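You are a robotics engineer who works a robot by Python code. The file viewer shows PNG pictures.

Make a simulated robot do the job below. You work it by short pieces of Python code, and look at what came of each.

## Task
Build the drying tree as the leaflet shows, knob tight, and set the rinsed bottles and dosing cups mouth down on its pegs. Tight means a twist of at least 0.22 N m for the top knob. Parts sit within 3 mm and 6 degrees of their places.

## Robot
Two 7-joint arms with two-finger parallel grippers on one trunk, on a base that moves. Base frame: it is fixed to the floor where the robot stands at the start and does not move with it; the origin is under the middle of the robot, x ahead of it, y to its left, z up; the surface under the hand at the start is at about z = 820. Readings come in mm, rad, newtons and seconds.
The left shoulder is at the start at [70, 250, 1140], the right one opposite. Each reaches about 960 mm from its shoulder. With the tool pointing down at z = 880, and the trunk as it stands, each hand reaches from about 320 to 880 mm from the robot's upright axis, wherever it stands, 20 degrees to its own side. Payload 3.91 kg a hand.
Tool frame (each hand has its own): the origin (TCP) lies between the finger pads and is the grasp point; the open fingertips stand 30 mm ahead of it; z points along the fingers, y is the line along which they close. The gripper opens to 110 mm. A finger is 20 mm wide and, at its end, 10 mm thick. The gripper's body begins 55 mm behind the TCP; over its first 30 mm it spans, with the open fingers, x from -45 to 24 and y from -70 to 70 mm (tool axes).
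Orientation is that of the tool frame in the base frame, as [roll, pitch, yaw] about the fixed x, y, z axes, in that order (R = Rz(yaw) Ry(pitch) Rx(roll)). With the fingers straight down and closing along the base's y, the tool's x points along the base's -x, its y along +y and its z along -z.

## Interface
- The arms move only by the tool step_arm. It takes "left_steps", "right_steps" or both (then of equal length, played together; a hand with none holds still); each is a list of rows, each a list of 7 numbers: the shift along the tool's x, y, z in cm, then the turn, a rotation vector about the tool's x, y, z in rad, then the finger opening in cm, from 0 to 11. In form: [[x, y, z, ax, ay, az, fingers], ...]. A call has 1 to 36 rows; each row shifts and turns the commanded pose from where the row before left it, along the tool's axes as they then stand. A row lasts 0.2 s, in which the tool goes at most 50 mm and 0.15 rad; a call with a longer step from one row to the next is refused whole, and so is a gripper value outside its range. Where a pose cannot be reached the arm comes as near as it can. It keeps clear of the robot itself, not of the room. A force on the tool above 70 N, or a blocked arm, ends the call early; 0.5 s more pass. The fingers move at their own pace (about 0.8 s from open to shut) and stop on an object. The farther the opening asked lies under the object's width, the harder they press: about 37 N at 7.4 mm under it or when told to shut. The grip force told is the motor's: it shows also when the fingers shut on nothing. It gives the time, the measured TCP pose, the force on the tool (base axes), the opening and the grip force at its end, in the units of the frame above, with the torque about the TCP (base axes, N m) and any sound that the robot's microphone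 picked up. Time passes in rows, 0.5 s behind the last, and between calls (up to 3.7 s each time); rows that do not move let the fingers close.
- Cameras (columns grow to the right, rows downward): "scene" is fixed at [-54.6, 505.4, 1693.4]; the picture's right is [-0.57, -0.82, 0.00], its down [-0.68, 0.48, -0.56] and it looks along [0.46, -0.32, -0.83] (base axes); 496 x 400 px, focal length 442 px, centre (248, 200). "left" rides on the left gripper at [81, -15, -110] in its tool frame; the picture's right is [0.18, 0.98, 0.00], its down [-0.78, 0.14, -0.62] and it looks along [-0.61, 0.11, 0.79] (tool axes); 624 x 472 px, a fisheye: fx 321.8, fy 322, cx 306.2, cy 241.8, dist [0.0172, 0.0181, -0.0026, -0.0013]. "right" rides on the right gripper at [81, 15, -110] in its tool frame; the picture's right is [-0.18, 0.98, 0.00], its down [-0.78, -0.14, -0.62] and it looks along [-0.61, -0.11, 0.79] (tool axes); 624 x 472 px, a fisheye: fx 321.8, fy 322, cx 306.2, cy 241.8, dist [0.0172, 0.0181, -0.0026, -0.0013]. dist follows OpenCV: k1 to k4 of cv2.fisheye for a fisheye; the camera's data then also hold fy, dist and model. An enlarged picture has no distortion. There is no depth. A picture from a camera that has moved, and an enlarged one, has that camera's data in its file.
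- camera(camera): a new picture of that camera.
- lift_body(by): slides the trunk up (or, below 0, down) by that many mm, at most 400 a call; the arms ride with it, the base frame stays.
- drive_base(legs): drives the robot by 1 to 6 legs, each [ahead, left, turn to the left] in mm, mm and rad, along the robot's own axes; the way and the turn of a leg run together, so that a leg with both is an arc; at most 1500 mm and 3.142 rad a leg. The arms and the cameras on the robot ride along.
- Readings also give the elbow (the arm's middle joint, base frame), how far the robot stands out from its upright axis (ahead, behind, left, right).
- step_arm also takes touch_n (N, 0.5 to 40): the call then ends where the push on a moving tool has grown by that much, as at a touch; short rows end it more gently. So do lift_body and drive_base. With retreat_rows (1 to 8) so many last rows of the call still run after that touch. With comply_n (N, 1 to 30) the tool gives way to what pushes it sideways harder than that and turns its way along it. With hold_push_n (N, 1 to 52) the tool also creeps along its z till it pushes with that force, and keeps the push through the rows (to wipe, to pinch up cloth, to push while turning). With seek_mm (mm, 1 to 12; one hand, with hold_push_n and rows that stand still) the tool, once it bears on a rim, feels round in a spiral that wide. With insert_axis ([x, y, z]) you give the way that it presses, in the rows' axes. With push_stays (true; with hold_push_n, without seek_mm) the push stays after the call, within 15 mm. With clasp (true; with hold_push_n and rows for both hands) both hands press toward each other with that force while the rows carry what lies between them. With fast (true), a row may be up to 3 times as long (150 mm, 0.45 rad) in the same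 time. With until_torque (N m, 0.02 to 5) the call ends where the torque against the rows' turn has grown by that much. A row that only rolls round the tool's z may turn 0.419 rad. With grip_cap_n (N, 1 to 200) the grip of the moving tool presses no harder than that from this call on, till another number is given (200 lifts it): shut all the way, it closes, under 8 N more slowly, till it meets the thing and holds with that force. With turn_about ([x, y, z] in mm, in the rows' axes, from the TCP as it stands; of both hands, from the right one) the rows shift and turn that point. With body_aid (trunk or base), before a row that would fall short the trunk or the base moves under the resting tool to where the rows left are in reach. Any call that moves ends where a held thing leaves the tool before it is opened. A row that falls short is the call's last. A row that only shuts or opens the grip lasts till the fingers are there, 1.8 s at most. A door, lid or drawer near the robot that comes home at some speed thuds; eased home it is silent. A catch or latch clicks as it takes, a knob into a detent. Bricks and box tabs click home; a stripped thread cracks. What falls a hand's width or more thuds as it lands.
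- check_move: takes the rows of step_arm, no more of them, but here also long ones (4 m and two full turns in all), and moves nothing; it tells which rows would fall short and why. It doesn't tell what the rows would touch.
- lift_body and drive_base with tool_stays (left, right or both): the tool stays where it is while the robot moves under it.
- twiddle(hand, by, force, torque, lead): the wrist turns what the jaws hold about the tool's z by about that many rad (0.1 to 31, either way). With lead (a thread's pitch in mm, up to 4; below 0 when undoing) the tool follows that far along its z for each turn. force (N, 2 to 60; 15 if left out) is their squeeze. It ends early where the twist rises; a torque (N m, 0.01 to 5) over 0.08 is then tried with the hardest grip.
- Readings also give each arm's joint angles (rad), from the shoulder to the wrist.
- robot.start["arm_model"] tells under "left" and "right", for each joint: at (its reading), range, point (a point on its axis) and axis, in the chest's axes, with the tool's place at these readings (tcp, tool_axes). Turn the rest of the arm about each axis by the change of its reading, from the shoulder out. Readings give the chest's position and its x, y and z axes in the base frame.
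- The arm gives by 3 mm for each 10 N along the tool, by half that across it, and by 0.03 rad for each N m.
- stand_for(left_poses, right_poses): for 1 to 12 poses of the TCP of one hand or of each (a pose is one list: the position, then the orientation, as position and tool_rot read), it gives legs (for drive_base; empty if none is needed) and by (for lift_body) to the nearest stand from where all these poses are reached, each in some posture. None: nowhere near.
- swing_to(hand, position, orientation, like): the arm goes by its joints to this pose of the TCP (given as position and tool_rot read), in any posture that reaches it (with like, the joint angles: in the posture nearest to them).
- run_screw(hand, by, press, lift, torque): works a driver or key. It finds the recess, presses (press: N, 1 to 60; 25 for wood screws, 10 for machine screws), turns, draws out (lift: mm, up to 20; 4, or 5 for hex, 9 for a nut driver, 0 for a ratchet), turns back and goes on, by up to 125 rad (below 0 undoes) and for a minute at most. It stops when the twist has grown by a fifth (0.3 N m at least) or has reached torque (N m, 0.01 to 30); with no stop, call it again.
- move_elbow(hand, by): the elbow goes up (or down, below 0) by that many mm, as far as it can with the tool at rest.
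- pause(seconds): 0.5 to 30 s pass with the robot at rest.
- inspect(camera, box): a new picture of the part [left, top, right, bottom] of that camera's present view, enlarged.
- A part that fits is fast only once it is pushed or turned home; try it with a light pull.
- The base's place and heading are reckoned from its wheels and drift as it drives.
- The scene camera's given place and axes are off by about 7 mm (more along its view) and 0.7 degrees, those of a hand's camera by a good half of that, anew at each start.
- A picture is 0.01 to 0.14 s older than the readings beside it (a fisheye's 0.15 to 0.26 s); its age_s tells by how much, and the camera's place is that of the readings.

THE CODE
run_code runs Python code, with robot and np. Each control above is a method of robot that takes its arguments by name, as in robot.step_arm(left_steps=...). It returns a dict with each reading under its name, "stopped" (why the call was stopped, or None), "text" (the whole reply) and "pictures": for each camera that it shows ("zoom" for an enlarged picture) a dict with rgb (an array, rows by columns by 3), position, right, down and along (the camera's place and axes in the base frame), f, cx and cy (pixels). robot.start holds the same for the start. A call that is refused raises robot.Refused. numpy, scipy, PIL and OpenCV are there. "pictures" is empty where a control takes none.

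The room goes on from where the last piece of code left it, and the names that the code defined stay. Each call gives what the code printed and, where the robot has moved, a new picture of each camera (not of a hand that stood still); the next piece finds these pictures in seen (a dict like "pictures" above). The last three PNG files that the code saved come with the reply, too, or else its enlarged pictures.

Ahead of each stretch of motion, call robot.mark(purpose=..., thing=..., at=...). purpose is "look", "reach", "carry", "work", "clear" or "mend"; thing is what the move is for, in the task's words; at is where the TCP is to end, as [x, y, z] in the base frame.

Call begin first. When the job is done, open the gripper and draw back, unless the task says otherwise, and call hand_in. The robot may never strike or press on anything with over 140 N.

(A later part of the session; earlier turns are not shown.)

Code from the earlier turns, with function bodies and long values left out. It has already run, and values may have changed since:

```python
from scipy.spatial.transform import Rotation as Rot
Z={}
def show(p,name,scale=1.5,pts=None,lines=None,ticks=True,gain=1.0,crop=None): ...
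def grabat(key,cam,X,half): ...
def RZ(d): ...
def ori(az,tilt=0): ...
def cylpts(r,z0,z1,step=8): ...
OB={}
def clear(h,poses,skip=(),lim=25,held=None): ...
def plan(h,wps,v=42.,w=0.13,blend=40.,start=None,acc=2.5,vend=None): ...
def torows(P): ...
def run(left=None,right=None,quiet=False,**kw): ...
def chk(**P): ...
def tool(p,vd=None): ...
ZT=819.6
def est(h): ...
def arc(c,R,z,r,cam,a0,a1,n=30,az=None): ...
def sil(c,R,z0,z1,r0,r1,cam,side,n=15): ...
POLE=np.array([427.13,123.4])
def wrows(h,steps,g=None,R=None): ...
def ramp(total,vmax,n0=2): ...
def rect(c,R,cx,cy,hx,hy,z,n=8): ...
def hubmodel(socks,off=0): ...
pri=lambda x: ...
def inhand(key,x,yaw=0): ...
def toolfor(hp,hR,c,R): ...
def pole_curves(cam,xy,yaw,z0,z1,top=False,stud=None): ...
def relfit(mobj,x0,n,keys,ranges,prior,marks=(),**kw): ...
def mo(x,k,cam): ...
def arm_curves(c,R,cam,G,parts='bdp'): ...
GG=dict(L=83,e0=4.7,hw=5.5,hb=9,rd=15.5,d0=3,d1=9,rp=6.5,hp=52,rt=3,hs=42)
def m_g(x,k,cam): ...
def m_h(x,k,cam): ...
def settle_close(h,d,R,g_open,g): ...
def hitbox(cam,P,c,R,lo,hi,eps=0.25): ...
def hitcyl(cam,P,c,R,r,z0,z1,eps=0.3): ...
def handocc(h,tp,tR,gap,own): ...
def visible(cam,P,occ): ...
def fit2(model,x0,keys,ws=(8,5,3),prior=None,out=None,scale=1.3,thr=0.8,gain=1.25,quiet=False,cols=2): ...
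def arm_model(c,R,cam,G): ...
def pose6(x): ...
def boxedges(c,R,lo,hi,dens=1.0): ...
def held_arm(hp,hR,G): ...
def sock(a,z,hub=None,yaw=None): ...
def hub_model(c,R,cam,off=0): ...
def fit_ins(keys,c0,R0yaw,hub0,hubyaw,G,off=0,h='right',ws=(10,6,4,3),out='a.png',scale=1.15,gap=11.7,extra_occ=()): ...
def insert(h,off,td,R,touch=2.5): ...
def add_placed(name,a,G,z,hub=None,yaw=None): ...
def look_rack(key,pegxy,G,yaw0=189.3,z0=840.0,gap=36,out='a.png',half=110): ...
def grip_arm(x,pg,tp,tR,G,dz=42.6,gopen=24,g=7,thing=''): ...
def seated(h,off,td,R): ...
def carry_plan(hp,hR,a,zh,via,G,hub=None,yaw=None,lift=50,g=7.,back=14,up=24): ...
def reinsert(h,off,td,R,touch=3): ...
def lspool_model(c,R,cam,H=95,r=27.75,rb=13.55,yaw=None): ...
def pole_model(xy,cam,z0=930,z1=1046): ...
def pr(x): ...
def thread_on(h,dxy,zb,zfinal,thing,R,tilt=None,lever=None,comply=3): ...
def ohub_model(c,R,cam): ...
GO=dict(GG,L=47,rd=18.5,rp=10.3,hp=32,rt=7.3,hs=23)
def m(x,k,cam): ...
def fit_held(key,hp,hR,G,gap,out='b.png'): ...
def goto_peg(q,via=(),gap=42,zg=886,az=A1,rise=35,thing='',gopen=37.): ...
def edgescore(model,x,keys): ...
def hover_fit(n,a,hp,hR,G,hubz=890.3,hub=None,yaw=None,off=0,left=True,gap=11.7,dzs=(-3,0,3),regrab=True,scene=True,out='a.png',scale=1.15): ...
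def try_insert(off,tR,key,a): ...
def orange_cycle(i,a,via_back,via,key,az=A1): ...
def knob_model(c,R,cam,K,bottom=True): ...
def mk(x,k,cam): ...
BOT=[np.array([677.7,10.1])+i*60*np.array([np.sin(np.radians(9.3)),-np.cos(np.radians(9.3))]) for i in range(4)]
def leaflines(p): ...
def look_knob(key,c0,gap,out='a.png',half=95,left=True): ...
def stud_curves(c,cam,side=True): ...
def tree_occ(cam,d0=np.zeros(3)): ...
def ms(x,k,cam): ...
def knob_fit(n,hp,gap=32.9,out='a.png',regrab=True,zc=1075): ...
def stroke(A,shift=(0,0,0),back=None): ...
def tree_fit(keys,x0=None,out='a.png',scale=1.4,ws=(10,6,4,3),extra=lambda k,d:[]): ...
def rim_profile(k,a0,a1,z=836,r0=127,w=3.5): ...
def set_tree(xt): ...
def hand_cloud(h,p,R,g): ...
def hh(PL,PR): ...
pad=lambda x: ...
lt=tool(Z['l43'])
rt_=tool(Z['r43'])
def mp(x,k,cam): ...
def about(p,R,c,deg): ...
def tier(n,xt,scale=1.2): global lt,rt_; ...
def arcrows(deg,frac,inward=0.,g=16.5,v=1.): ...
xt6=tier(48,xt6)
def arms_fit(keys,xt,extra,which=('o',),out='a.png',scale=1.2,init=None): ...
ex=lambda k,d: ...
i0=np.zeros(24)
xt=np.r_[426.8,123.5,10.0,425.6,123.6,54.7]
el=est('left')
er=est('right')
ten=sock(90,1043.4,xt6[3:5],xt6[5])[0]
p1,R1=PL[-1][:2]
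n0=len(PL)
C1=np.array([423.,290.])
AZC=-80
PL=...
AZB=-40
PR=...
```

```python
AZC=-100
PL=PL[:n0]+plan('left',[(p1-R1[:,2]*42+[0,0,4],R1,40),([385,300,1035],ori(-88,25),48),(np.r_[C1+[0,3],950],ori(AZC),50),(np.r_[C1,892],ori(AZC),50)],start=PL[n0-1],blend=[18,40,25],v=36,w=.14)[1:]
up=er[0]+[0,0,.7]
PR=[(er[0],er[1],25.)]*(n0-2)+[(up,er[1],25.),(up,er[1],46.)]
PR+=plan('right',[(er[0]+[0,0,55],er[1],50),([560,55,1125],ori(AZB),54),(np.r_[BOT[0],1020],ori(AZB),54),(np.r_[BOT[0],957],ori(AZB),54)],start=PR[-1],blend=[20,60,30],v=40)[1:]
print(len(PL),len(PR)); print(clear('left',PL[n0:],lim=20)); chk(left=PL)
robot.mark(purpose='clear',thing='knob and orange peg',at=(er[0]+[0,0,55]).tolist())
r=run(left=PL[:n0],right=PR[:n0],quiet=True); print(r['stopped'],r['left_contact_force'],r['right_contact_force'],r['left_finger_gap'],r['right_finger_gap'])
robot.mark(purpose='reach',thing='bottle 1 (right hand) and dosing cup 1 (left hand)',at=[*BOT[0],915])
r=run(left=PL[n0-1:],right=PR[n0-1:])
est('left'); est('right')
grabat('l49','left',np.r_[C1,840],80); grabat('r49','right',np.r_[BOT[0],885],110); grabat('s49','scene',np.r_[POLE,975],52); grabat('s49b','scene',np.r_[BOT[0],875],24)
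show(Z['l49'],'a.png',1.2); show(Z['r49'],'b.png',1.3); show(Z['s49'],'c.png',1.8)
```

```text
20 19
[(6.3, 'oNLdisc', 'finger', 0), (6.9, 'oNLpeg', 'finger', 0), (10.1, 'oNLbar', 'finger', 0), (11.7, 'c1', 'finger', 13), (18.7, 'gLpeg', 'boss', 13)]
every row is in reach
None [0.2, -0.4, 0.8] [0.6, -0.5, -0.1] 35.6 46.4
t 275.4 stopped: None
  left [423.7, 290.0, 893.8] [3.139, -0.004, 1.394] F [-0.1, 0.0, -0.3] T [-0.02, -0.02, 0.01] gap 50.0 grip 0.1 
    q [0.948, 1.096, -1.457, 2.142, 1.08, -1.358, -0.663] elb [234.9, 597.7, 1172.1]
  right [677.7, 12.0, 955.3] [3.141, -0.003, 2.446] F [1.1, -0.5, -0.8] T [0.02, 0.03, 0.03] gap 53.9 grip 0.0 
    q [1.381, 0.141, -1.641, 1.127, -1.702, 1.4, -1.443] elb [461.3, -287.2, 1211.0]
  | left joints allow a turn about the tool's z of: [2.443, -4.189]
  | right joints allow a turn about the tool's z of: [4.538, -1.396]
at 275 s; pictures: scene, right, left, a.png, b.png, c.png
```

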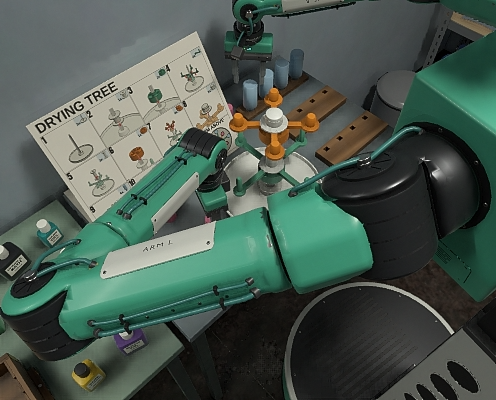

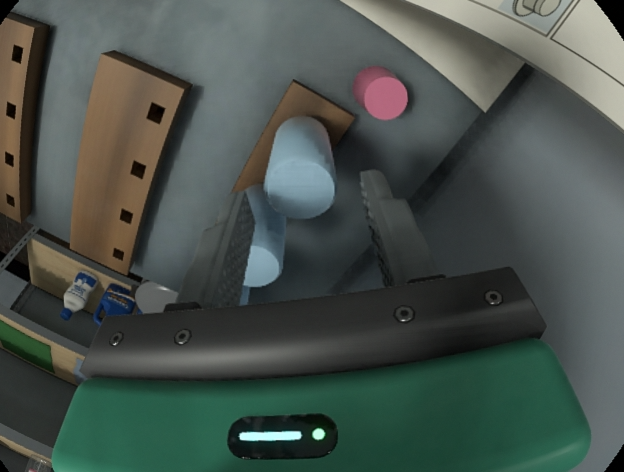

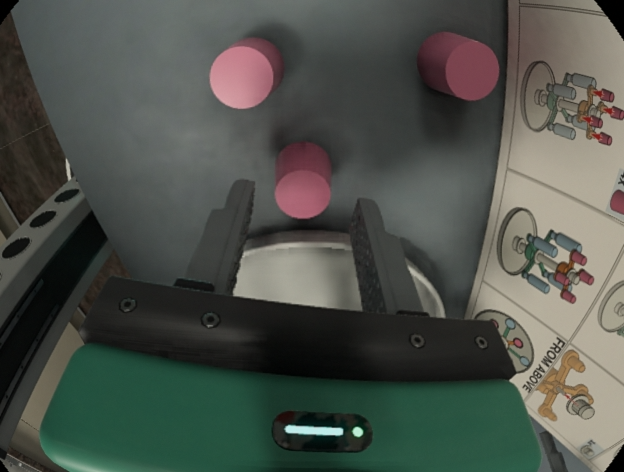

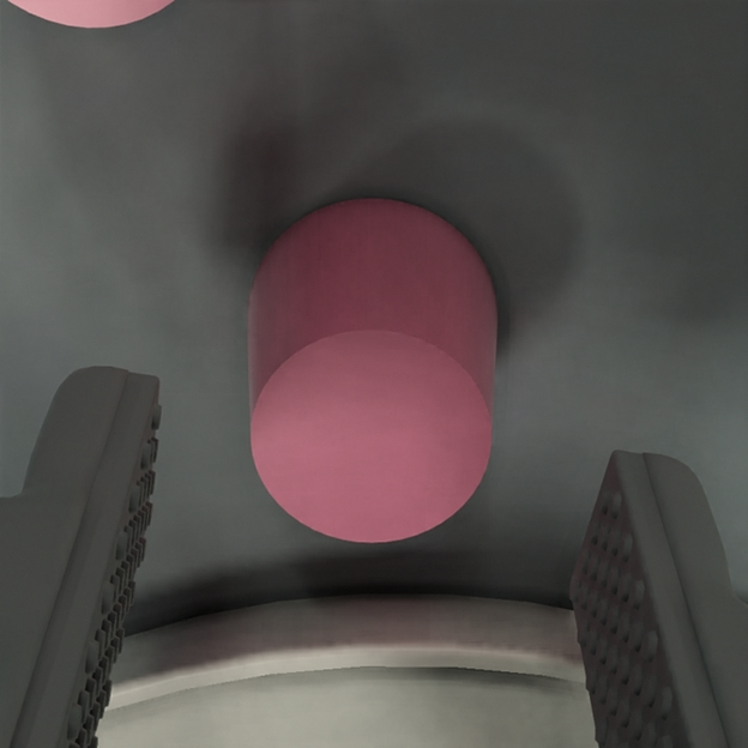

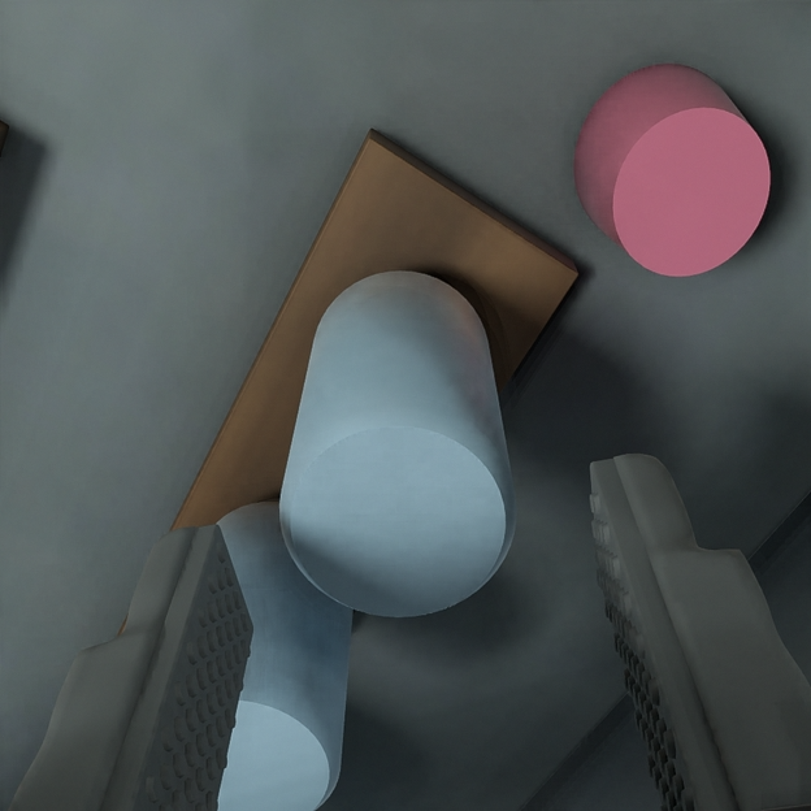

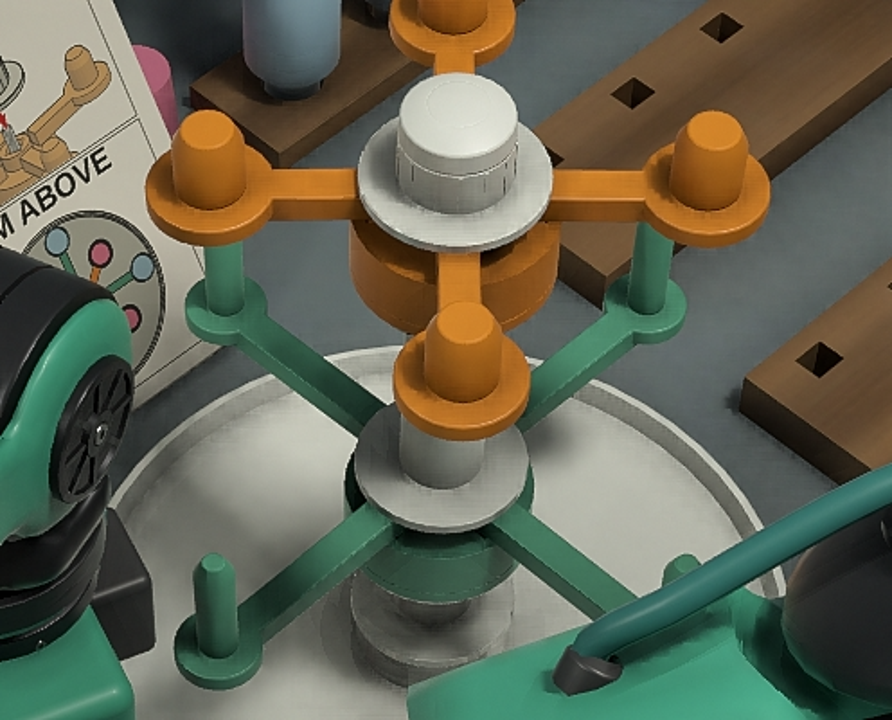

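```python
lt=tool(Z['l49']); rt_=tool(Z['r49'])
xt=tree_fit(['s49'],x0=xt[:6],out=None); res=arms_fit(['s49'],xt,lambda k,d:[],which=('g','o'),out=None)
GC=dict(r0=17.2,r1=14.5,h=33.3)
def cup_model(c,R,cam,G=None):
    G=G or GC; o=[arc(c,R,G['h'],G['r1'],cam,-180,180,48),arc(c,R,0,G['r0'],cam,-75,75,24)]
    d=R.T@(cam-c); apex=G['h']*G['r0']/(G['r0']-G['r1']); rc=G['r0']*(apex-d[2])/apex; q=rc/np.hypot(d[0],d[1])
    for s in(1,-1):
        a=np.arctan2(d[1],d[0])+s*np.arccos(np.clip(q,-1,1)); z=np.linspace(2,G['h']-2,10); r=G['r0']+(G['r1']-G['r0'])*z/G['h']; o.append(c+np.c_[r*np.cos(a),r*np.sin(a),z]@R.T)
    return o,[('c',c,R,G['r1']-.3,0,G['h']-.1),('c',c,R,(G['r0']+G['r1'])/2-.3,0,G['h']/2)]
grabat('l49b','left',np.r_[396,351,838],55); grabat('l49c','left',np.r_[503,361,838],55)
ks=['l49','l49b','l49c']
def mc(x,k,cam):
    i=ks.index(k); o,oc=cup_model(np.r_[x[2*i:2*i+2],ZT+x[9]],np.eye(3),cam,dict(r0=x[6],r1=x[7],h=x[8])); return o,oc,np.zeros(3)
xc=fit2(mc,np.r_[423,290,396,351,503,361,17.2,14.5,33.3,0],ks,ws=(30,16,8,4,3),prior=lambda x:x[9:]/1.,out='a.png',scale=.8,cols=3)
GC=dict(r0=xc[6],r1=xc[7],h=xc[8]); print('cup - tcp',np.r_[xc[:2],ZT+xc[9]]-lt[0])
show(Z['s49b'],'b.png',2,gain=1.3); show(Z['l42a'],'c.png',2.5,gain=1.6,crop=(200,380,480,624))
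```

```text
fit [426.77 123.6   10.17 425.57 123.55  54.78] 
 sd [0.05 0.05 0.03 0.05 0.05 0.04] n [986] med 0.47
g 0 [ 0.06 -0.38  0.23  0.31  0.12  0.71] peg [524.5 141.2 913.6] angle 10.203244870930632
g 90 [-0.2  -0.33  0.23  0.09 -0.11  0.44] peg [409.5 221.1 913.9] angle 10.055401761790165
g 180 [-0.32  0.31  0.28 -2.22 -0.64 -3.23] peg [329.1 108.8 919. ] angle 8.599654650806997
g 270 [ 0.04  0.4   0.21 -0.04  0.75  0.77] peg [444.6  26.  913.5] angle 10.369410236155261
o 0 [-0.19 -0.46  0.35  0.34 -0.94  0.44] peg [ 466.6  181.4 1043.4] angle 54.651741501182414
o 90 [-0.26 -0.02  0.18  0.1   0.18  0.73] peg [ 367.7  164.4 1042.9] angle 54.832935973693395
o 180 [-0.08  0.19  0.12  0.76  0.94  0.91] peg [ 385.3   65.  1042.7] angle 55.47483015526507
o 270 [-0.01  0.01 -0.01  0.28  0.57  0.08] peg [ 483.8   82.8 1043.3] angle 54.981126998256684
fit [422.72 291.03 395.14 352.95 503.56 361.62  17.61  14.62  34.2    0.  ] 
 sd [0.02 0.46 0.16 0.12 0.44 0.07 0.1  0.08 0.21 1.  ] n [92, 91, 92] med 0.24
cup - tcp [ -0.51    0.555 -73.961]
at 275 s; pictures: a.png, b.png, c.png
```

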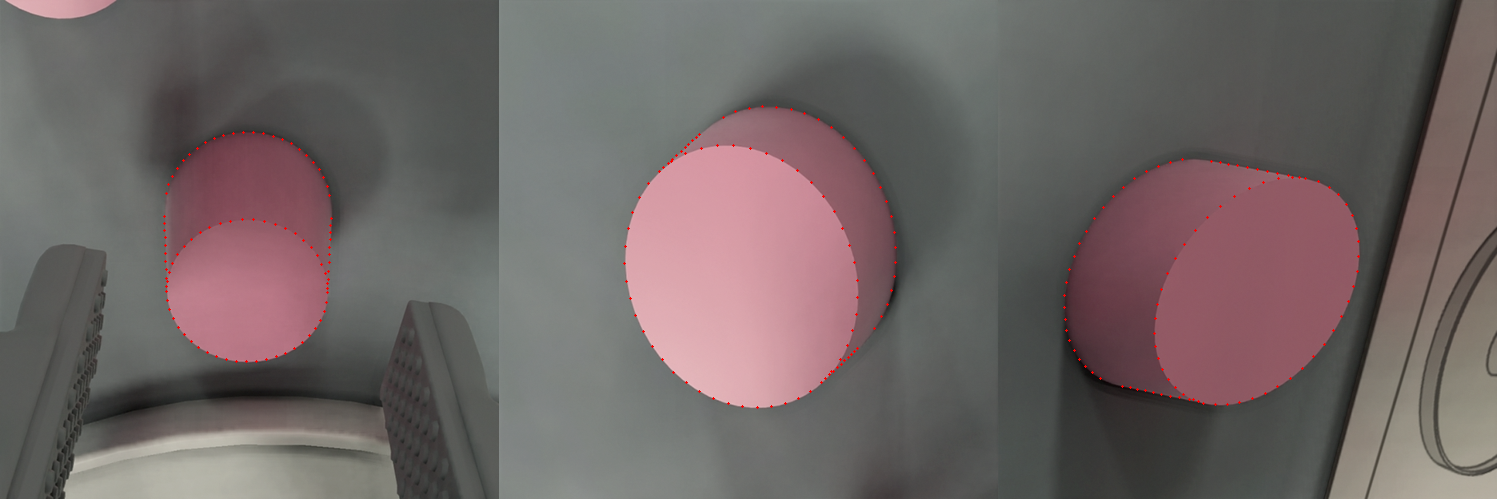

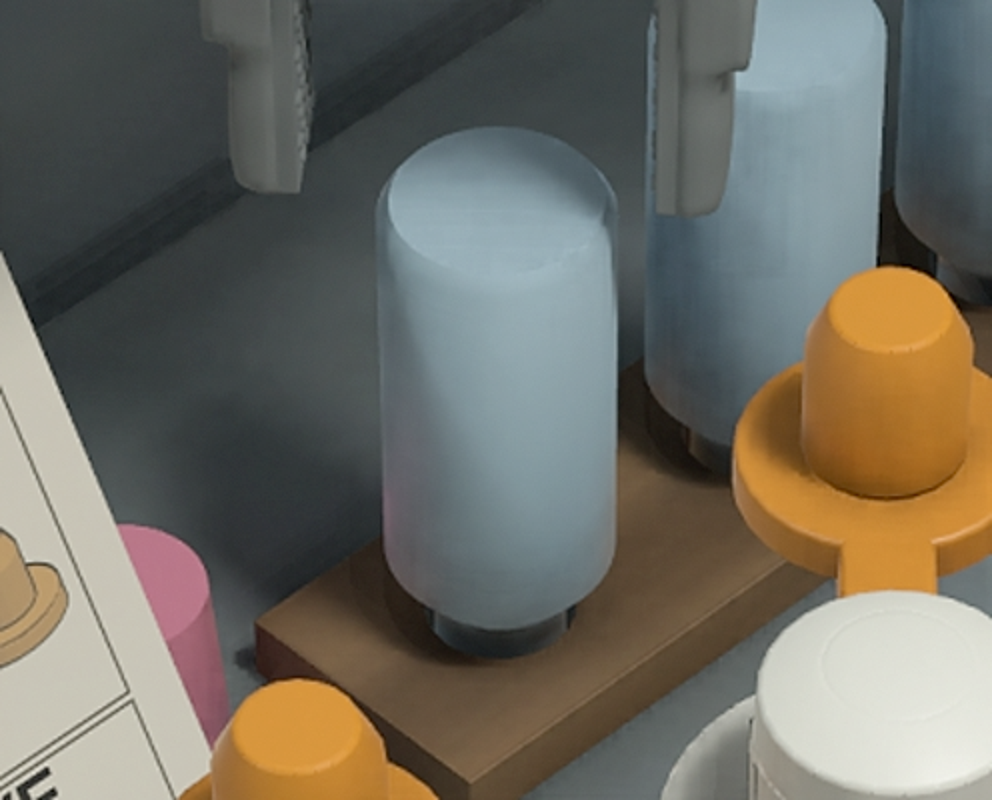

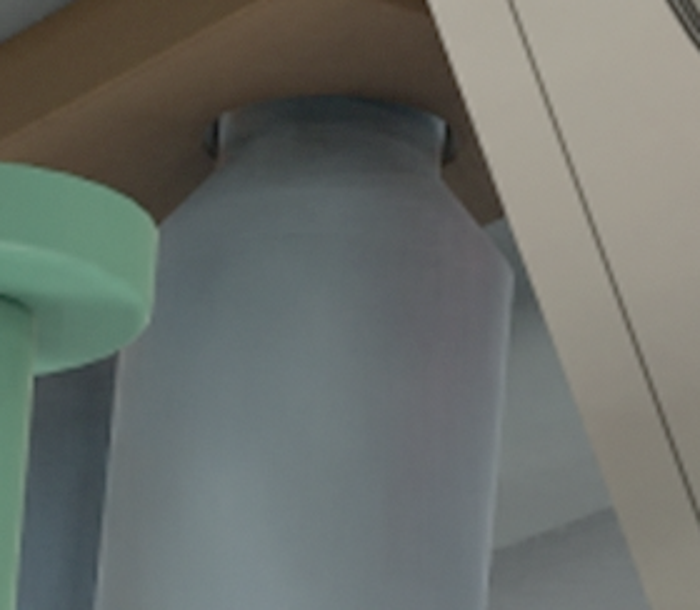

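```python
CUP={1:xc[0:2],2:xc[2:4],3:xc[4:6],4:np.array([699.2,72.4])}; cup1=np.r_[xc[:2],ZT+xc[9]]
for i in(1,2,3): OB[f'c{i}']=('cyl',*CUP[i],17.6,ZT,853.8)
GB=dict(rb=18.7,rt=17.3,ch=2.5,hs=67,hn=80,rn=10.5)
def bottle_model(c,R,cam,G=None,neck=False):
    """c: middle of the upturned base (top); local z up"""
    G=G or GB; o=[arc(c,R,0,G['rt'],cam,-180,180,60),arc(c,R,-G['hs'],G['rb'],cam,-70,70,24)]+[sil(c,R,-G['hs']+2,-G['ch']-2,G['rb'],G['rb'],cam,s,24) for s in(1,-1)]
    if neck: o+=[sil(c,R,-G['hn']-4.5,-G['hn']-1,G['rn'],G['rn'],cam,s,5) for s in(1,-1)]
    return o,[('c',c,R,G['rt']-.3,-G['hs'],-.1),('c',c,R,G['rb']-.4,-G['hs']+.1,-G['ch'])]
ks=['r49','r31b1','s49b','s31b']
def mb(x,k,cam):
    i=ks.index(k); d=x[9+3*i:12+3*i] if i<2 else np.zeros(3); c,R=pose6([*x[:5],0])
    o,oc=bottle_model(c,R,cam+d,dict(rb=x[5],rt=x[6],ch=2.5,hs=x[7],hn=80,rn=x[8]),neck=k=='s49b'); return o,oc,d
xb=fit2(mb,np.r_[677.7,10.1,918.2,0,0,18.7,17.3,67,10.5,np.zeros(6)],ks,ws=(16,9,5,3),prior=lambda x:np.r_[x[9:]/1.2,x[3:5]/1.5],out='a.png',scale=1.1,thr=.5)
```

```text
fit [677.02  10.13 917.9    0.02   0.08  19.07  17.12  71.93  14.61   1.16  -0.09   0.12  -2.06  -0.67   0.11] 
 sd [0.71 0.48 0.74 0.05 0.08 0.04 0.04 0.17 0.22 0.63 0.4  0.59 0.49 0.47 0.53] n [129, 131, 135, 129] med 0.24
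at 275 s; pictures: a.png
```

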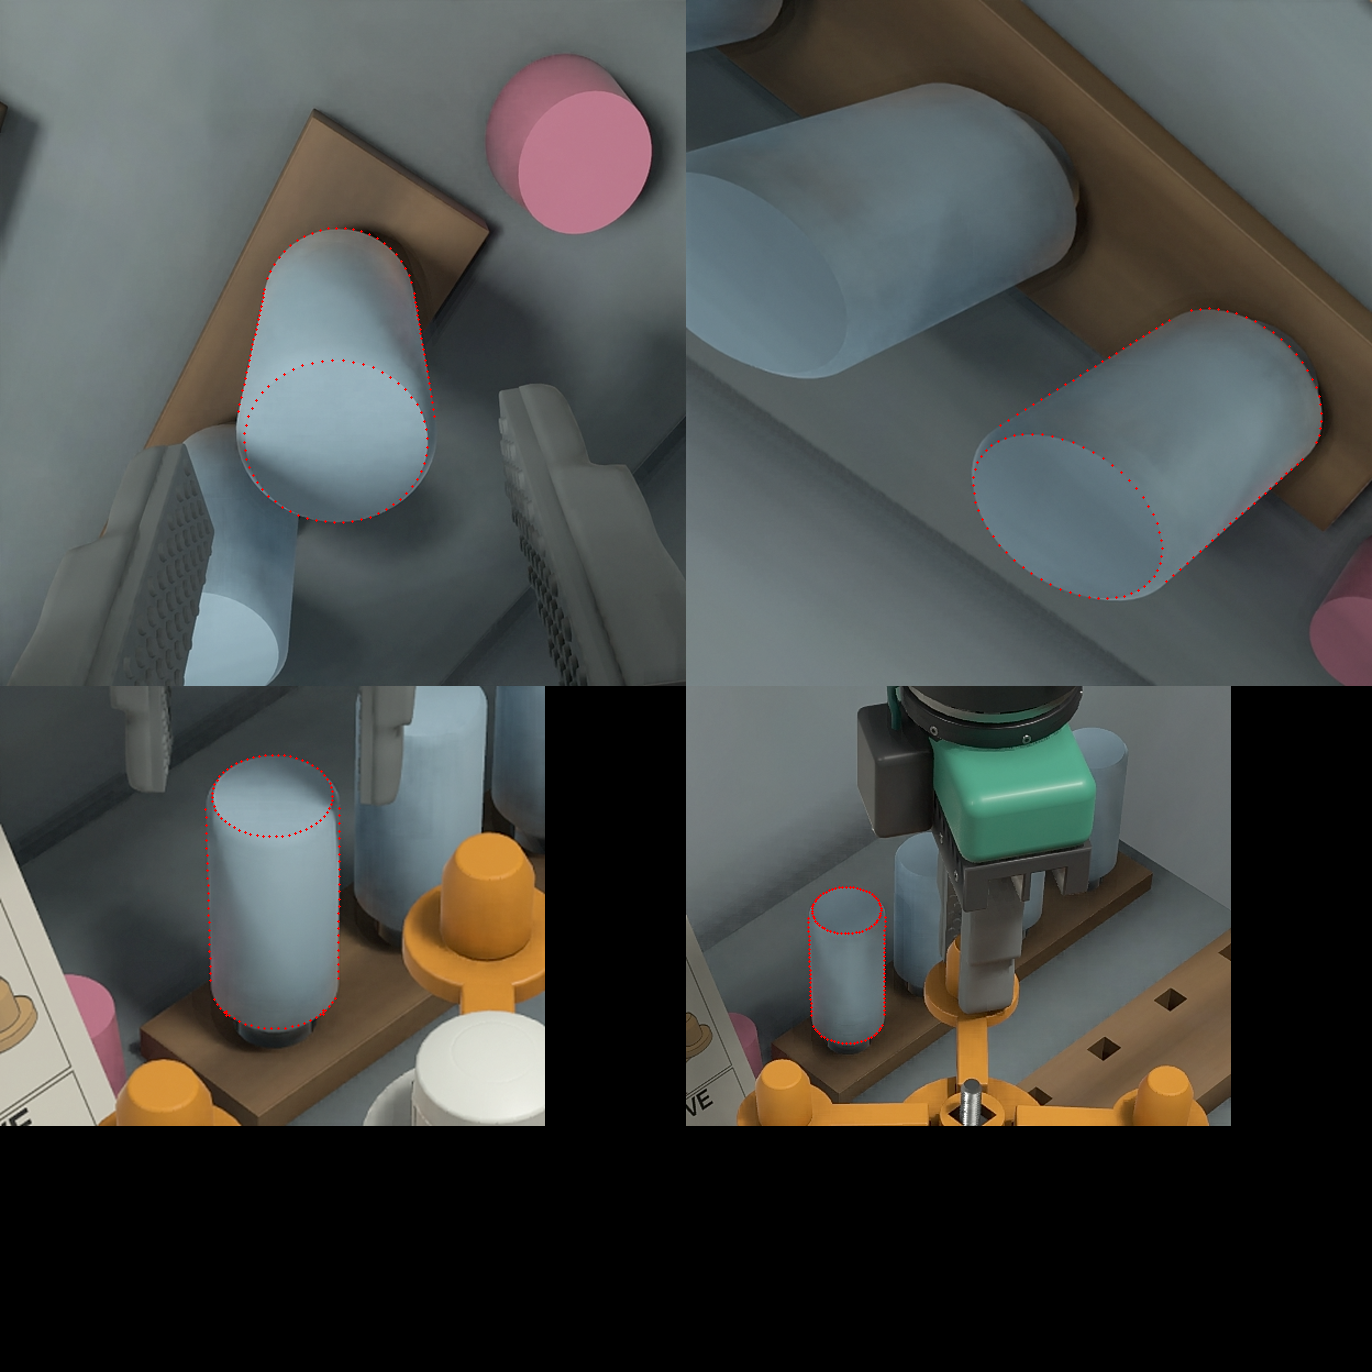

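```python
GB=dict(rb=19.07,rt=17.12,ch=2.5,hs=71.9,hn=81,rn=10.8,L=98)
def down_rows(h,d,R,g0,g1,g,n=None):
    fr=ramp(1,12/np.linalg.norm(d),1) if n is None else ramp(1,1/(n-1.01),1); rows=[]
    for f,gg in zip(fr,np.linspace(g0,g1,len(fr))): rows+=wrows(h,[np.array(d)*f],g=gg,R=R)
    return rows+[[0,0,0,0,0,0,g1/10],[0,0,0,0,0,0,g/10]]
dR=xb[:3]+[0,0,-1]-(rt_[0]+xb[9:12]); dL=cup1+[0,0,43.5]-lt[0]; print(dR,dL)
dR[:2]*=.85; dL[:2]*=.85
rr=down_rows('right',dR,rt_[1],53,47,33.5,5); rl=down_rows('left',dL,lt[1],49,42,29,5); print(len(rr),len(rl))
robot.mark(purpose='reach',thing='bottle 1 (right hand) and dosing cup 1 (left hand)',at=(rt_[0]+dR).tolist())
r=run(left=rl,right=rr)
def held_bottle(key,hp,out='a.png'):
    e=est('right'); c0=e[0]+e[1]@hp; grabat(key,'right',c0-[0,0,30],120); tp,tR=tool(Z[key])
    def m(x,k,cam):
        c,R=pose6([*x[:5],0]); o,oc=bottle_model(c,R,cam); return o,oc+handocc('right',tp,tR,38,True),np.zeros(3)
    x=fit2(m,np.r_[c0,0,0],[key],ws=(14,8,4,3),prior=lambda x:np.r_[(x[:3]-c0)/2,x[3:]/1.],out=out,scale=1.1,thr=.5)
    c,R=pose6([*x[:5],0]); h=tR.T@(c-tp); ax=tR.T@-R[:,2]; print('bottle in hand',h,'axis',ax); return h,ax
def held_cup(h,key,hp,out='b.png'):
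    e=est(h); c0=e[0]+e[1]@hp; grabat(key,h,c0+[0,0,18],85); tp,tR=tool(Z[key])
    def m(x,k,cam):
        c,R=pose6([*x[:5],0]); o,oc=cup_model(c,R,cam); return o,oc+handocc(h,tp,tR,32,True),np.zeros(3)
    x=fit2(m,np.r_[c0,0,0],[key],ws=(14,8,4,3),prior=lambda x:np.r_[(x[:3]-c0)/2,x[3:]/1.],out=out,scale=1.1,thr=.5)
    c,R=pose6([*x[:5],0]); q=tR.T@(c-tp); ax=tR.T@-R[:,2]; print('cup in hand',q,'axis',ax); return q,ax
hb,axb=held_bottle('r50',np.array([0,0,-1.])); hc,axc=held_cup('left','l50',np.array([0,0,43.5]))
```

```text
[ -1.653  -1.552 -38.251] [ -0.51    0.555 -30.461]
7 7
t 278.0 stopped: None
  left [423.5, 291.5, 862.3] [3.14, -0.004, 1.394] F [0.6, 0.3, -0.5] T [0.02, 0.02, 0.0] gap 31.9 grip 14.4 
    q [0.904, 1.073, -1.477, 2.089, 1.035, -1.312, -0.672] elb [233.3, 589.6, 1162.6]
  right [676.1, 9.8, 916.7] [-3.14, -0.005, 2.445] F [-0.1, -1.3, 0.1] T [0.0, 0.0, 0.0] gap 36.6 grip 14.7 
    q [1.332, 0.127, -1.662, 1.086, -1.726, 1.353, -1.463] elb [457.3, -280.7, 1191.2]
  | left_mean force: [0.15, -0.01, 0.26]
  | right_mean force: [0.03, -0.15, 0.09]
  | left joints allow a turn about the tool's z of: [2.443, -3.84]
  | right joints allow a turn about the tool's z of: [4.538, -1.396]
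fit [676.8   10.84 917.07  -0.3    0.27] 
 sd [0.07 0.08 0.15 0.07 0.06] n [119] med 0.06
bottle in hand [ 0.404  0.182 -1.021] axis [-0.004 -0.005  1.   ]
fit [423.94 290.16 822.96  -2.72  -0.23] 
 sd [0.06 0.1  0.24 0.31 0.14] n [67] med 0.24
cup in hand [-1.202 -0.036 39.776] axis [-0.05   0.013  0.999]
at 278 s; pictures: scene, right, left, a.png, b.png
```

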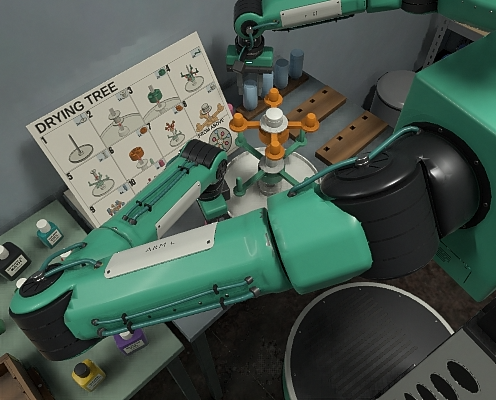

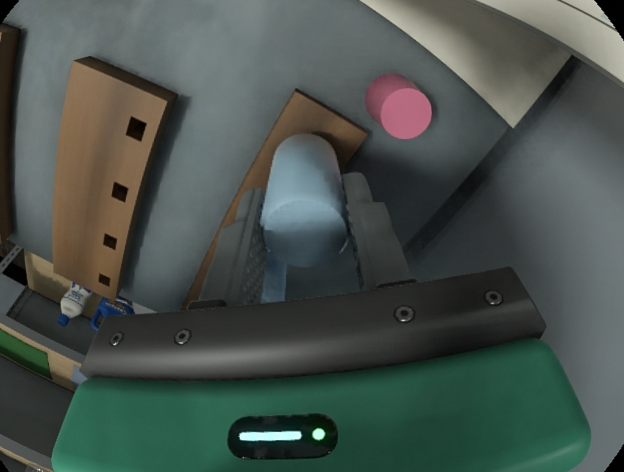

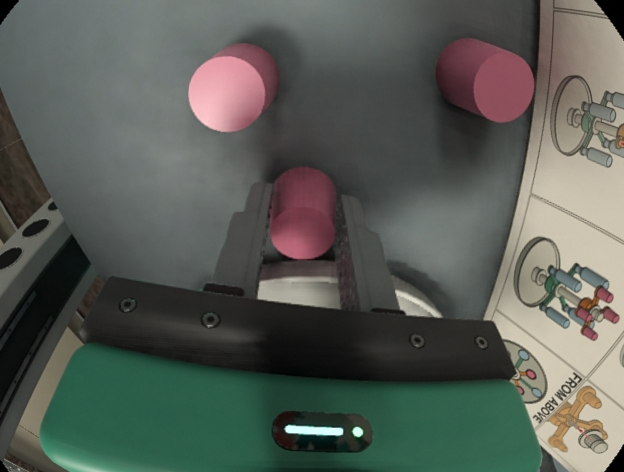

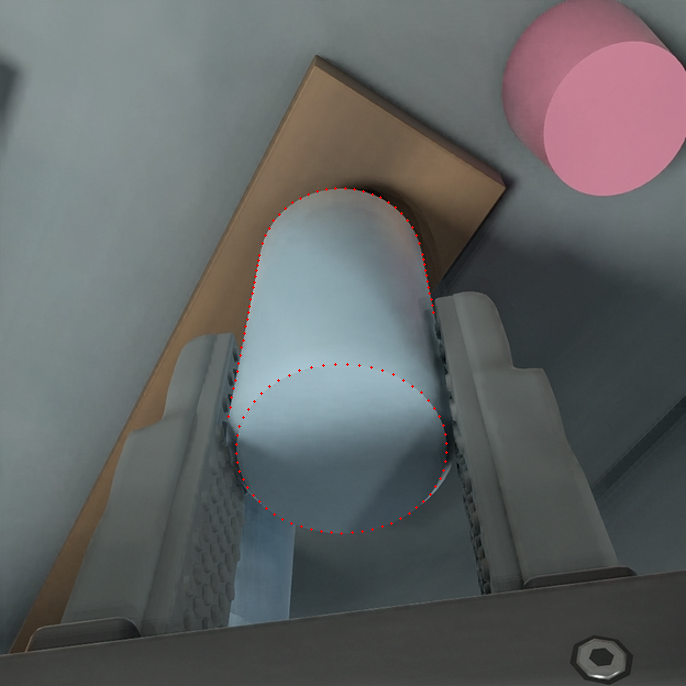

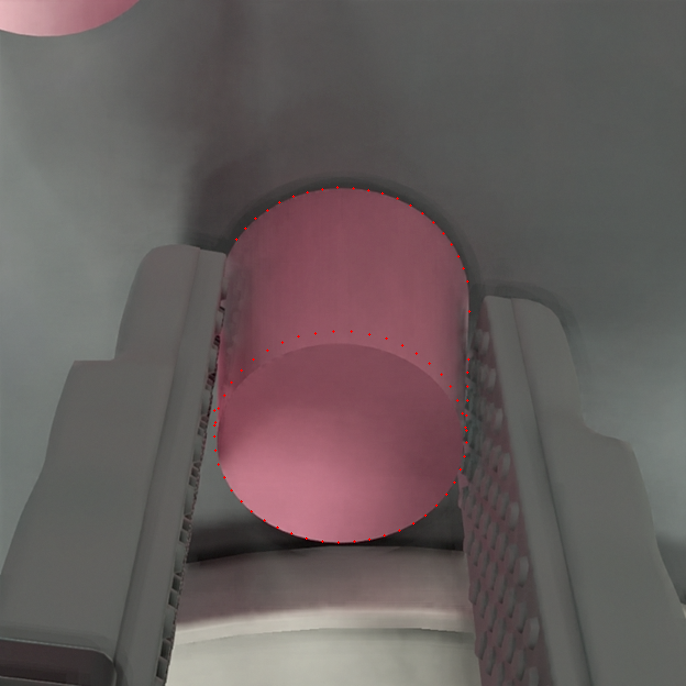

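```python
def held_cup(h,key,hp,out='b.png',regrab=True):
    if regrab: e=est(h); grabat(key,h,e[0]+e[1]@hp+[0,0,18],85)
    tp,tR=tool(Z[key]); piv=np.array([hp[0],hp[1],27.])
    def pose(x):
        Q=Rot.from_rotvec(np.radians([x[3],x[4],0])).as_matrix(); c=piv+x[:3]+Q@[0,0,hp[2]-27]; return tp+tR@c,tR@Q@np.diag([-1.,1,-1])
    def m(x,k,cam):
        c,R=pose(x); o,oc=cup_model(c,R,cam); return o,oc+handocc(h,tp,tR,33,True),np.zeros(3)
    pri=lambda x:np.r_[x[:3]/2,x[3]/1.5,x[4]/8]
    cand=[fit2(m,np.r_[0,0,0,0,t],[key],ws=(12,7,4,3),prior=pri,thr=.5,quiet=True) for t in(-12,-8,-4,0,4,8,12)]
    sc=[edgescore(m,x,[key]) for x in cand]; x=cand[int(np.argmax(sc))]; print(np.round(sc),[c[4].round(1) for c in cand])
    x=fit2(m,x,[key],ws=(3,2.5),prior=pri,thr=.5,out=out,scale=1.1)
    c,R=pose(x); q=tR.T@(c-tp); ax=tR.T@-R[:,2]; print('cup in hand',q,'axis',ax,'world',c); return q,ax
hc,axc=held_cup('left','l50',np.array([0,0,43.]),regrab=False)
show(grabat('s50c','scene',np.r_[CUP[1],845],20),'c.png',2)
```

```text
[197. 193. 246. 257. 294. 293. 289.] [np.float64(-12.9), np.float64(-11.8), np.float64(-7.5), np.float64(-4.7), np.float64(1.3), np.float64(1.6), np.float64(1.7)]
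fit [-0.56 -0.26 -2.38 -0.01  1.24] 
 sd [0.11 0.05 0.16 0.16 0.13] n [77] med 0.51
cup in hand [-0.215 -0.253 40.621] axis [0.022 0.    1.   ] world [423.897 291.176 822.122]
at 278 s; pictures: b.png, c.png
```

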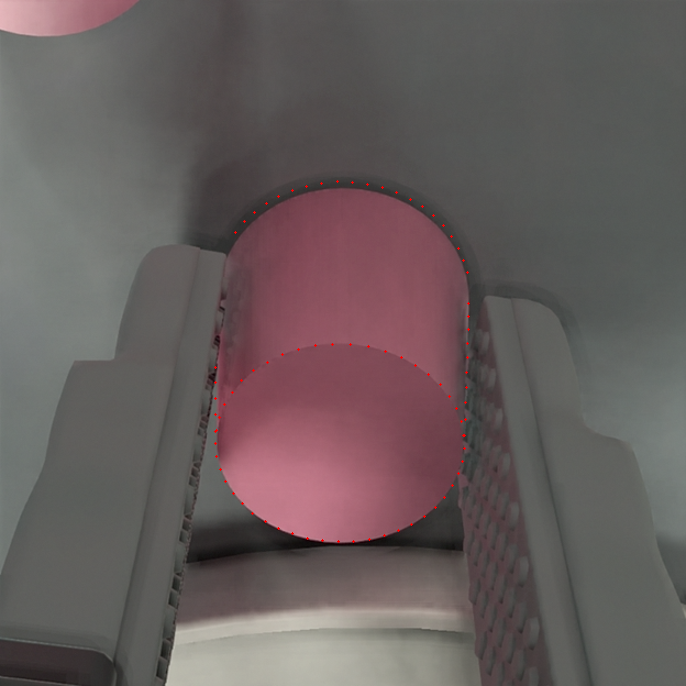

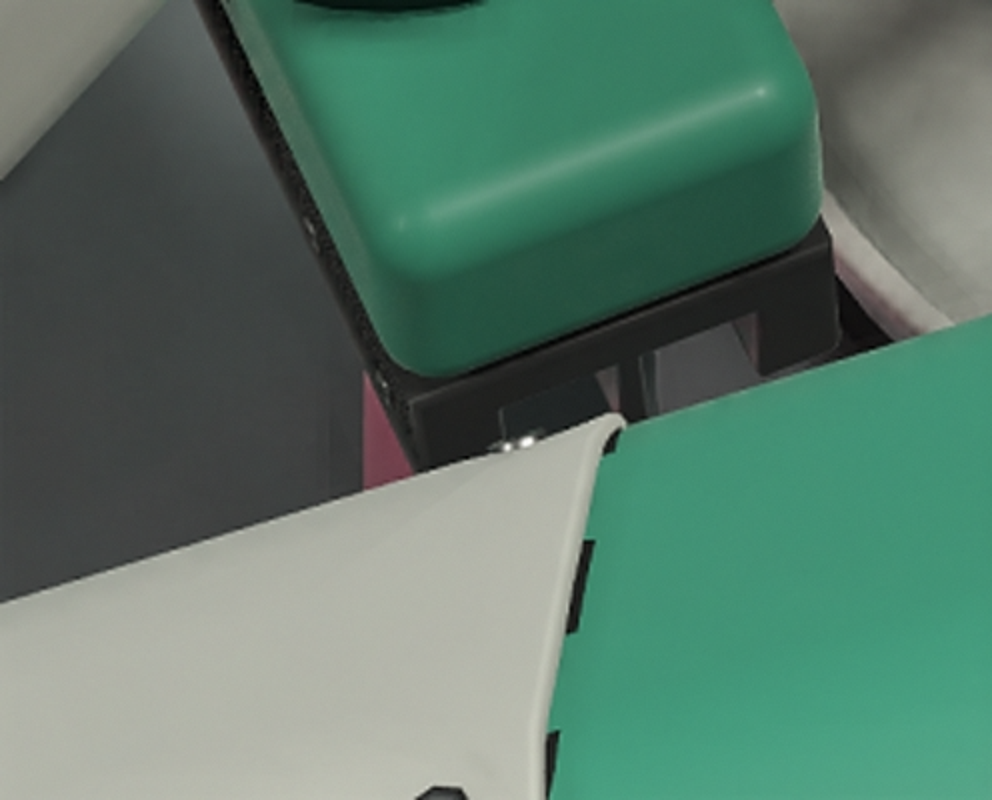

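```python
print([k for k in Z['l50'].keys()])
def chroma(k):
    p={a:b for a,b in Z[k].items() if a not in('sm','_sm','smooth')}; a=Z[k]['rgb'].astype(float)
    p['rgb']=np.clip(np.stack([(a[...,0]-a[...,1])*2.2+30,(a[...,1]-a[...,2])*1.5+90,(a[...,0]-a[...,2])*1.4+30],-1),0,255).astype(np.uint8); Z[k+'#']=p; return k+'#'
ks=[chroma(k) for k in('l49','l49b','l49c','l50')]; lt50=tool(Z['l50'])
def mc(x,k,cam):
    i=ks.index(k); G=dict(r0=x[6],r1=x[7],h=x[8])
    if i<3: o,oc=cup_model(np.r_[x[2*i:2*i+2],ZT+x[9]],np.eye(3),cam,G)
    else:
        c,R=pose6([x[10],x[11],ZT+x[12],x[13],x[14],0]); o,oc=cup_model(c,R,cam,G); oc=oc+handocc('left',*lt50,33,True)
    return o,oc,np.zeros(3)
xc2=fit2(mc,np.r_[xc[:6],17.5,14.6,33.6,0,423.9,291.2,1,0,0],ks,ws=(10,6,4,3),prior=lambda x:np.r_[x[9]/1.,x[12]/1.,x[13:]/2],out='a.png',scale=.9,thr=.5)
```

```text
['position', 'right', 'down', 'along', 'f', 'cx', 'cy', 'age_s', 'rgb', 'cam', 'tp', 'tR', 'rd', 'vid', '_sm']
fit [422.72 290.64 395.03 352.86 503.94 361.56  17.73  14.71  34.51  -0.94 423.98 289.26   1.14  -1.06  -0.46] 
 sd [0.02 0.36 0.12 0.09 0.34 0.06 0.08 0.06 0.17 0.78 0.05 0.37 0.65 0.31 0.13] n [92, 92, 92, 78] med 0.23
at 278 s; pictures: a.png
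```

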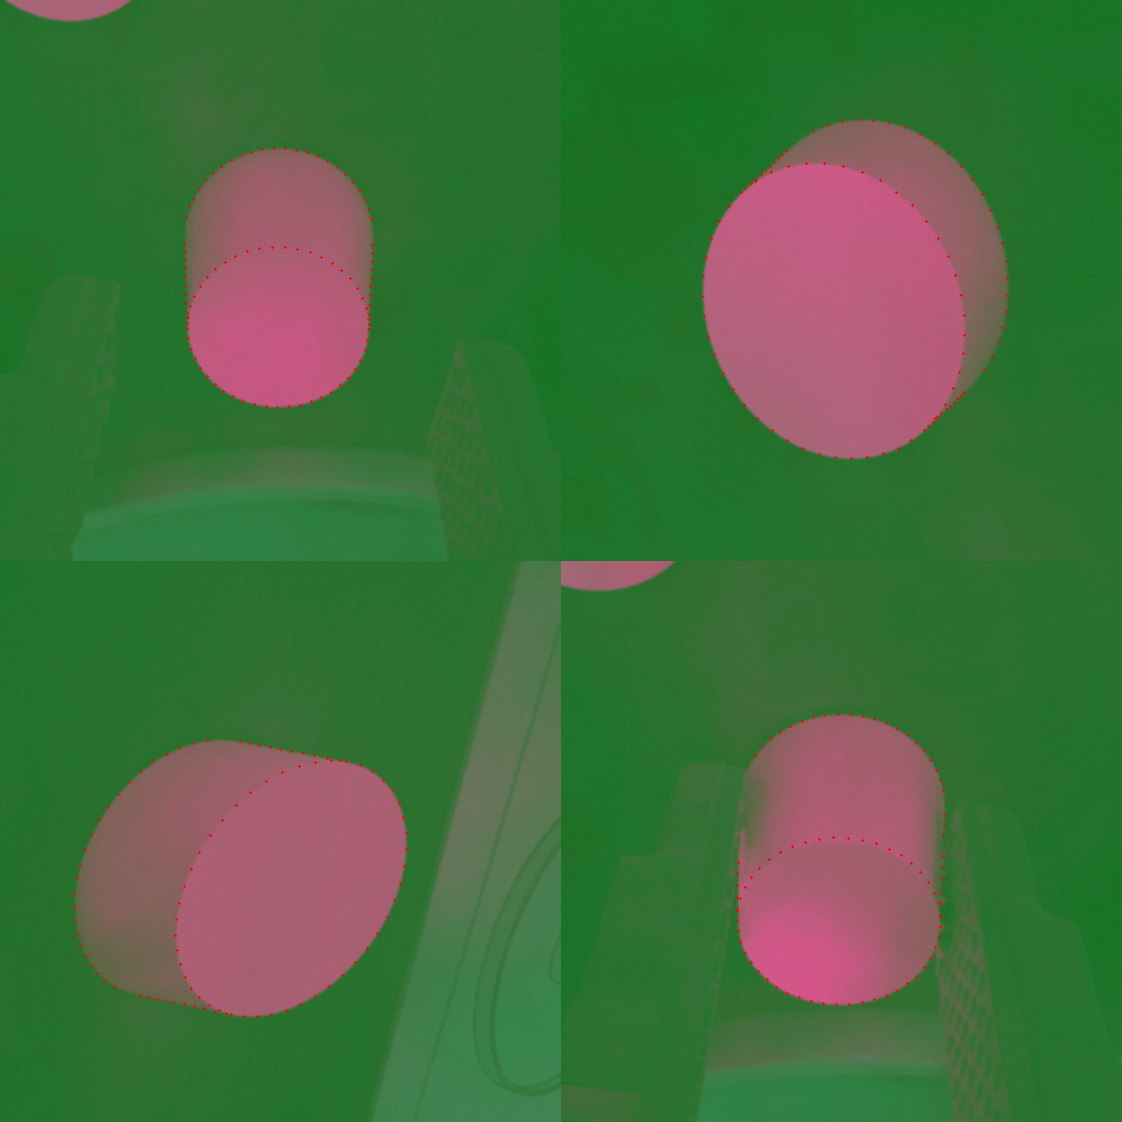

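```python
GC=dict(r0=17.65,r1=14.65,h=34.3)
c_,R_=pose6([xc2[10],xc2[11],ZT+xc2[12],xc2[13],xc2[14],0]); hc=lt50[1].T@(c_-lt50[0]); print('cup in hand',hc)
set_tree(xt); OB.pop('b1'); OB.pop('c1')
GP={n:np.array(OB[f'g{n}peg'][1:3]) for n in'FLNR'}; print(GP)
def heldB(hb): return np.vstack([cylpts(19.1,0,72,8),cylpts(11,72,98.3,6)])+hb
def heldC(hc): return cylpts(17.6,-34,0,8)+hc
AZP=10
def bottle_plan(hb,axb,peg,via,lift=40,g=33.5,az=AZP,out=(0,0)):
    Rp=ori(az); mouth=hb+axb*98.3; pH=np.r_[peg,965.5+7.5]-Rp@mouth; e=est('right'); e=(e[0],e[1],g)
    P=[e]+[(e[0]+[0,0,z],e[1],g) for z in(3,11)]
    P+=plan('right',[(e[0]+[0,0,lift],e[1],g)]+[(p,ori(z),g) for p,z in via]+[(pH+[*out,20],Rp,g),(pH+[0,0,5],Rp,g)],start=P[-1],blend=[14]+[55]*len(via)+[12],v=40,w=.14,acc=2)[1:]
    P+=[(pH+[0,0,2],Rp,g),(pH,Rp,g)]
    print(len(P),clear('right',P[4:],held=heldB(hb),lim=22)); chk(right=P); return P
PR=bottle_plan(hb,axb,GP['L'],[([625,80,1085],-20),([525,240,1098],5),([450,255,1096],10)],out=(2,4))
el=est('left'); el=(el[0],el[1],29.); WAIT=np.array([345,405,1120.])
PL=plan('left',[(el[0]+[0,8,70],el[1],29),(WAIT,ori(-90),29)],start=el,blend=[30],v=34)
print(len(PL),clear('left',PL[1:],held=heldC(hc),lim=20)); chk(left=PL); print(hh(PL,PR))
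for p in PR: print(p[0].round(0),round(np.degrees(np.arctan2(-p[1][1,0],-p[1][0,0]))))
for n in'FLNR': print(n,clear('right',[(np.r_[GP[n],1020.5],ori(AZP),48)],lim=20))
```

```text
cup in hand [-2.094  0.169 41.99 ]
{'F': array([524.41 , 141.129]), 'L': array([409.246, 221.245]), 'N': array([329.13 , 106.081]), 'R': array([444.294,  25.965])}
20 [(10.6, 'gLpeg', 'held', 15)]
right hand would fall short: row 14, 15, 16, 17, 18 (row 14: the arm would meet the other arm; short by 7.0 mm and 0.0 rad; the last pose is in reach with the trunk moved by -50.0 mm; with body_aid the robot looks for a place from which the rows are in reach)
13 [(9.3, 'table', 'held', 0), (16.4, 'gLdisc', 'boss', 0), (19.3, 'table', 'finger', 0)]
every row is in reach
[206. 207. 209. 212. 218. 213. 210. 206. 195. 181. 168. 149. 122.  96.  87.  76.  83.  85.  85.  85.]
[677.  10. 916.] -40
[677.  10. 919.] -40
[677.  10. 927.] -40
[677.  10. 937.] -40
[674.  15. 964.] -38
[661.  32. 996.] -34
[ 648.   49. 1028.] -29
[ 635.   68. 1058.] -24
[ 617.   94. 1079.] -18
[ 597.  125. 1089.] -13
[ 577.  157. 1091.] -8
[ 557.  189. 1094.] -3
[ 534.  220. 1096.] 2
[ 504.  242. 1097.] 6
[ 467.  250. 1096.] 9
[ 431.  240. 1093.] 10
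[ 411.  224. 1084.] 10
[ 409.  222. 1075.] 10
[ 409.  222. 1072.] 10
[ 409.  222. 1070.] 10
F [(15.5, 'oFLpeg', 'body', 0), (15.9, 'oFRpeg', 'body', 0)]
L [(15.1, 'oFLpeg', 'body', 0), (16.5, 'oNLpeg', 'body', 0)]
N [(13.1, 'oNRpeg', 'body', 0), (13.6, 'oNLpeg', 'body', 0), (19.3, 'oNRdisc', 'finger', 0)]
R [(14.1, 'oFRpeg', 'body', 0), (17.5, 'oNRpeg', 'body', 0)]
at 278 s; pictures: scene
```

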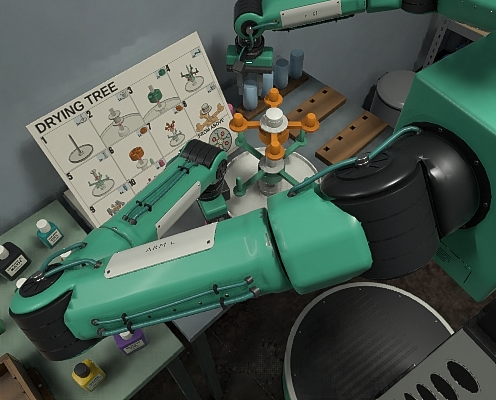

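```python
WAIT=np.array([345,425,1120.]); PL=plan('left',[(el[0]+[0,8,70],el[1],29),(WAIT,ori(-90),29)],start=el,blend=[30],v=34)
def chk2(PL,PR):
    a,b=torows(PL),torows(PR); n=max(len(a),len(b)); pad=lambda x:[[float(t) for t in q] for q in x+[[0,0,0,0,0,0,x[-1][6]]]*(n-len(x))]
    t=robot.check_move(left_steps=pad(a),right_steps=pad(b))['text']; print(t); return t.startswith('every')
if chk2(PL,PR):
    robot.mark(purpose='carry',thing='bottle 1',at=[*GP['L'],1021])
    r=run(left=PL,right=PR)
    est('right'); est('left'); pk=np.r_[GP['L'],965]
    grabat('r51','right',pk+[0,0,30],125); grabat('s51','scene',pk+[0,0,10],30)
    show(Z['r51'],'a.png',1.3); show(Z['s51'],'b.png',2)
```

```text
every row is in reach
t 282.2 stopped: None
  left [343.0, 425.4, 1117.1] [3.14, 0.007, 1.569] F [-0.2, 0.1, -0.5] T [-0.02, 0.0, -0.01] gap 31.9 grip 14.5 
    q [1.178, 1.693, -1.127, 2.391, 1.642, -1.569, -0.862] elb [40.8, 650.9, 1308.7]
  right [409.0, 221.6, 1070.5] [3.141, 0.005, -2.967] F [-0.5, 0.3, -0.6] T [0.02, 0.01, 0.01] gap 36.6 grip 14.8 
    q [1.532, -0.206, -1.604, 1.559, -1.616, 1.541, -1.55] elb [457.2, -145.8, 1272.2]
  | left joints allow a turn about the tool's z of: [2.094, -3.84]
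  | right joints allow a turn about the tool's z of: [4.712, -1.396]
at 282 s; pictures: scene, right, left, a.png, b.png
```

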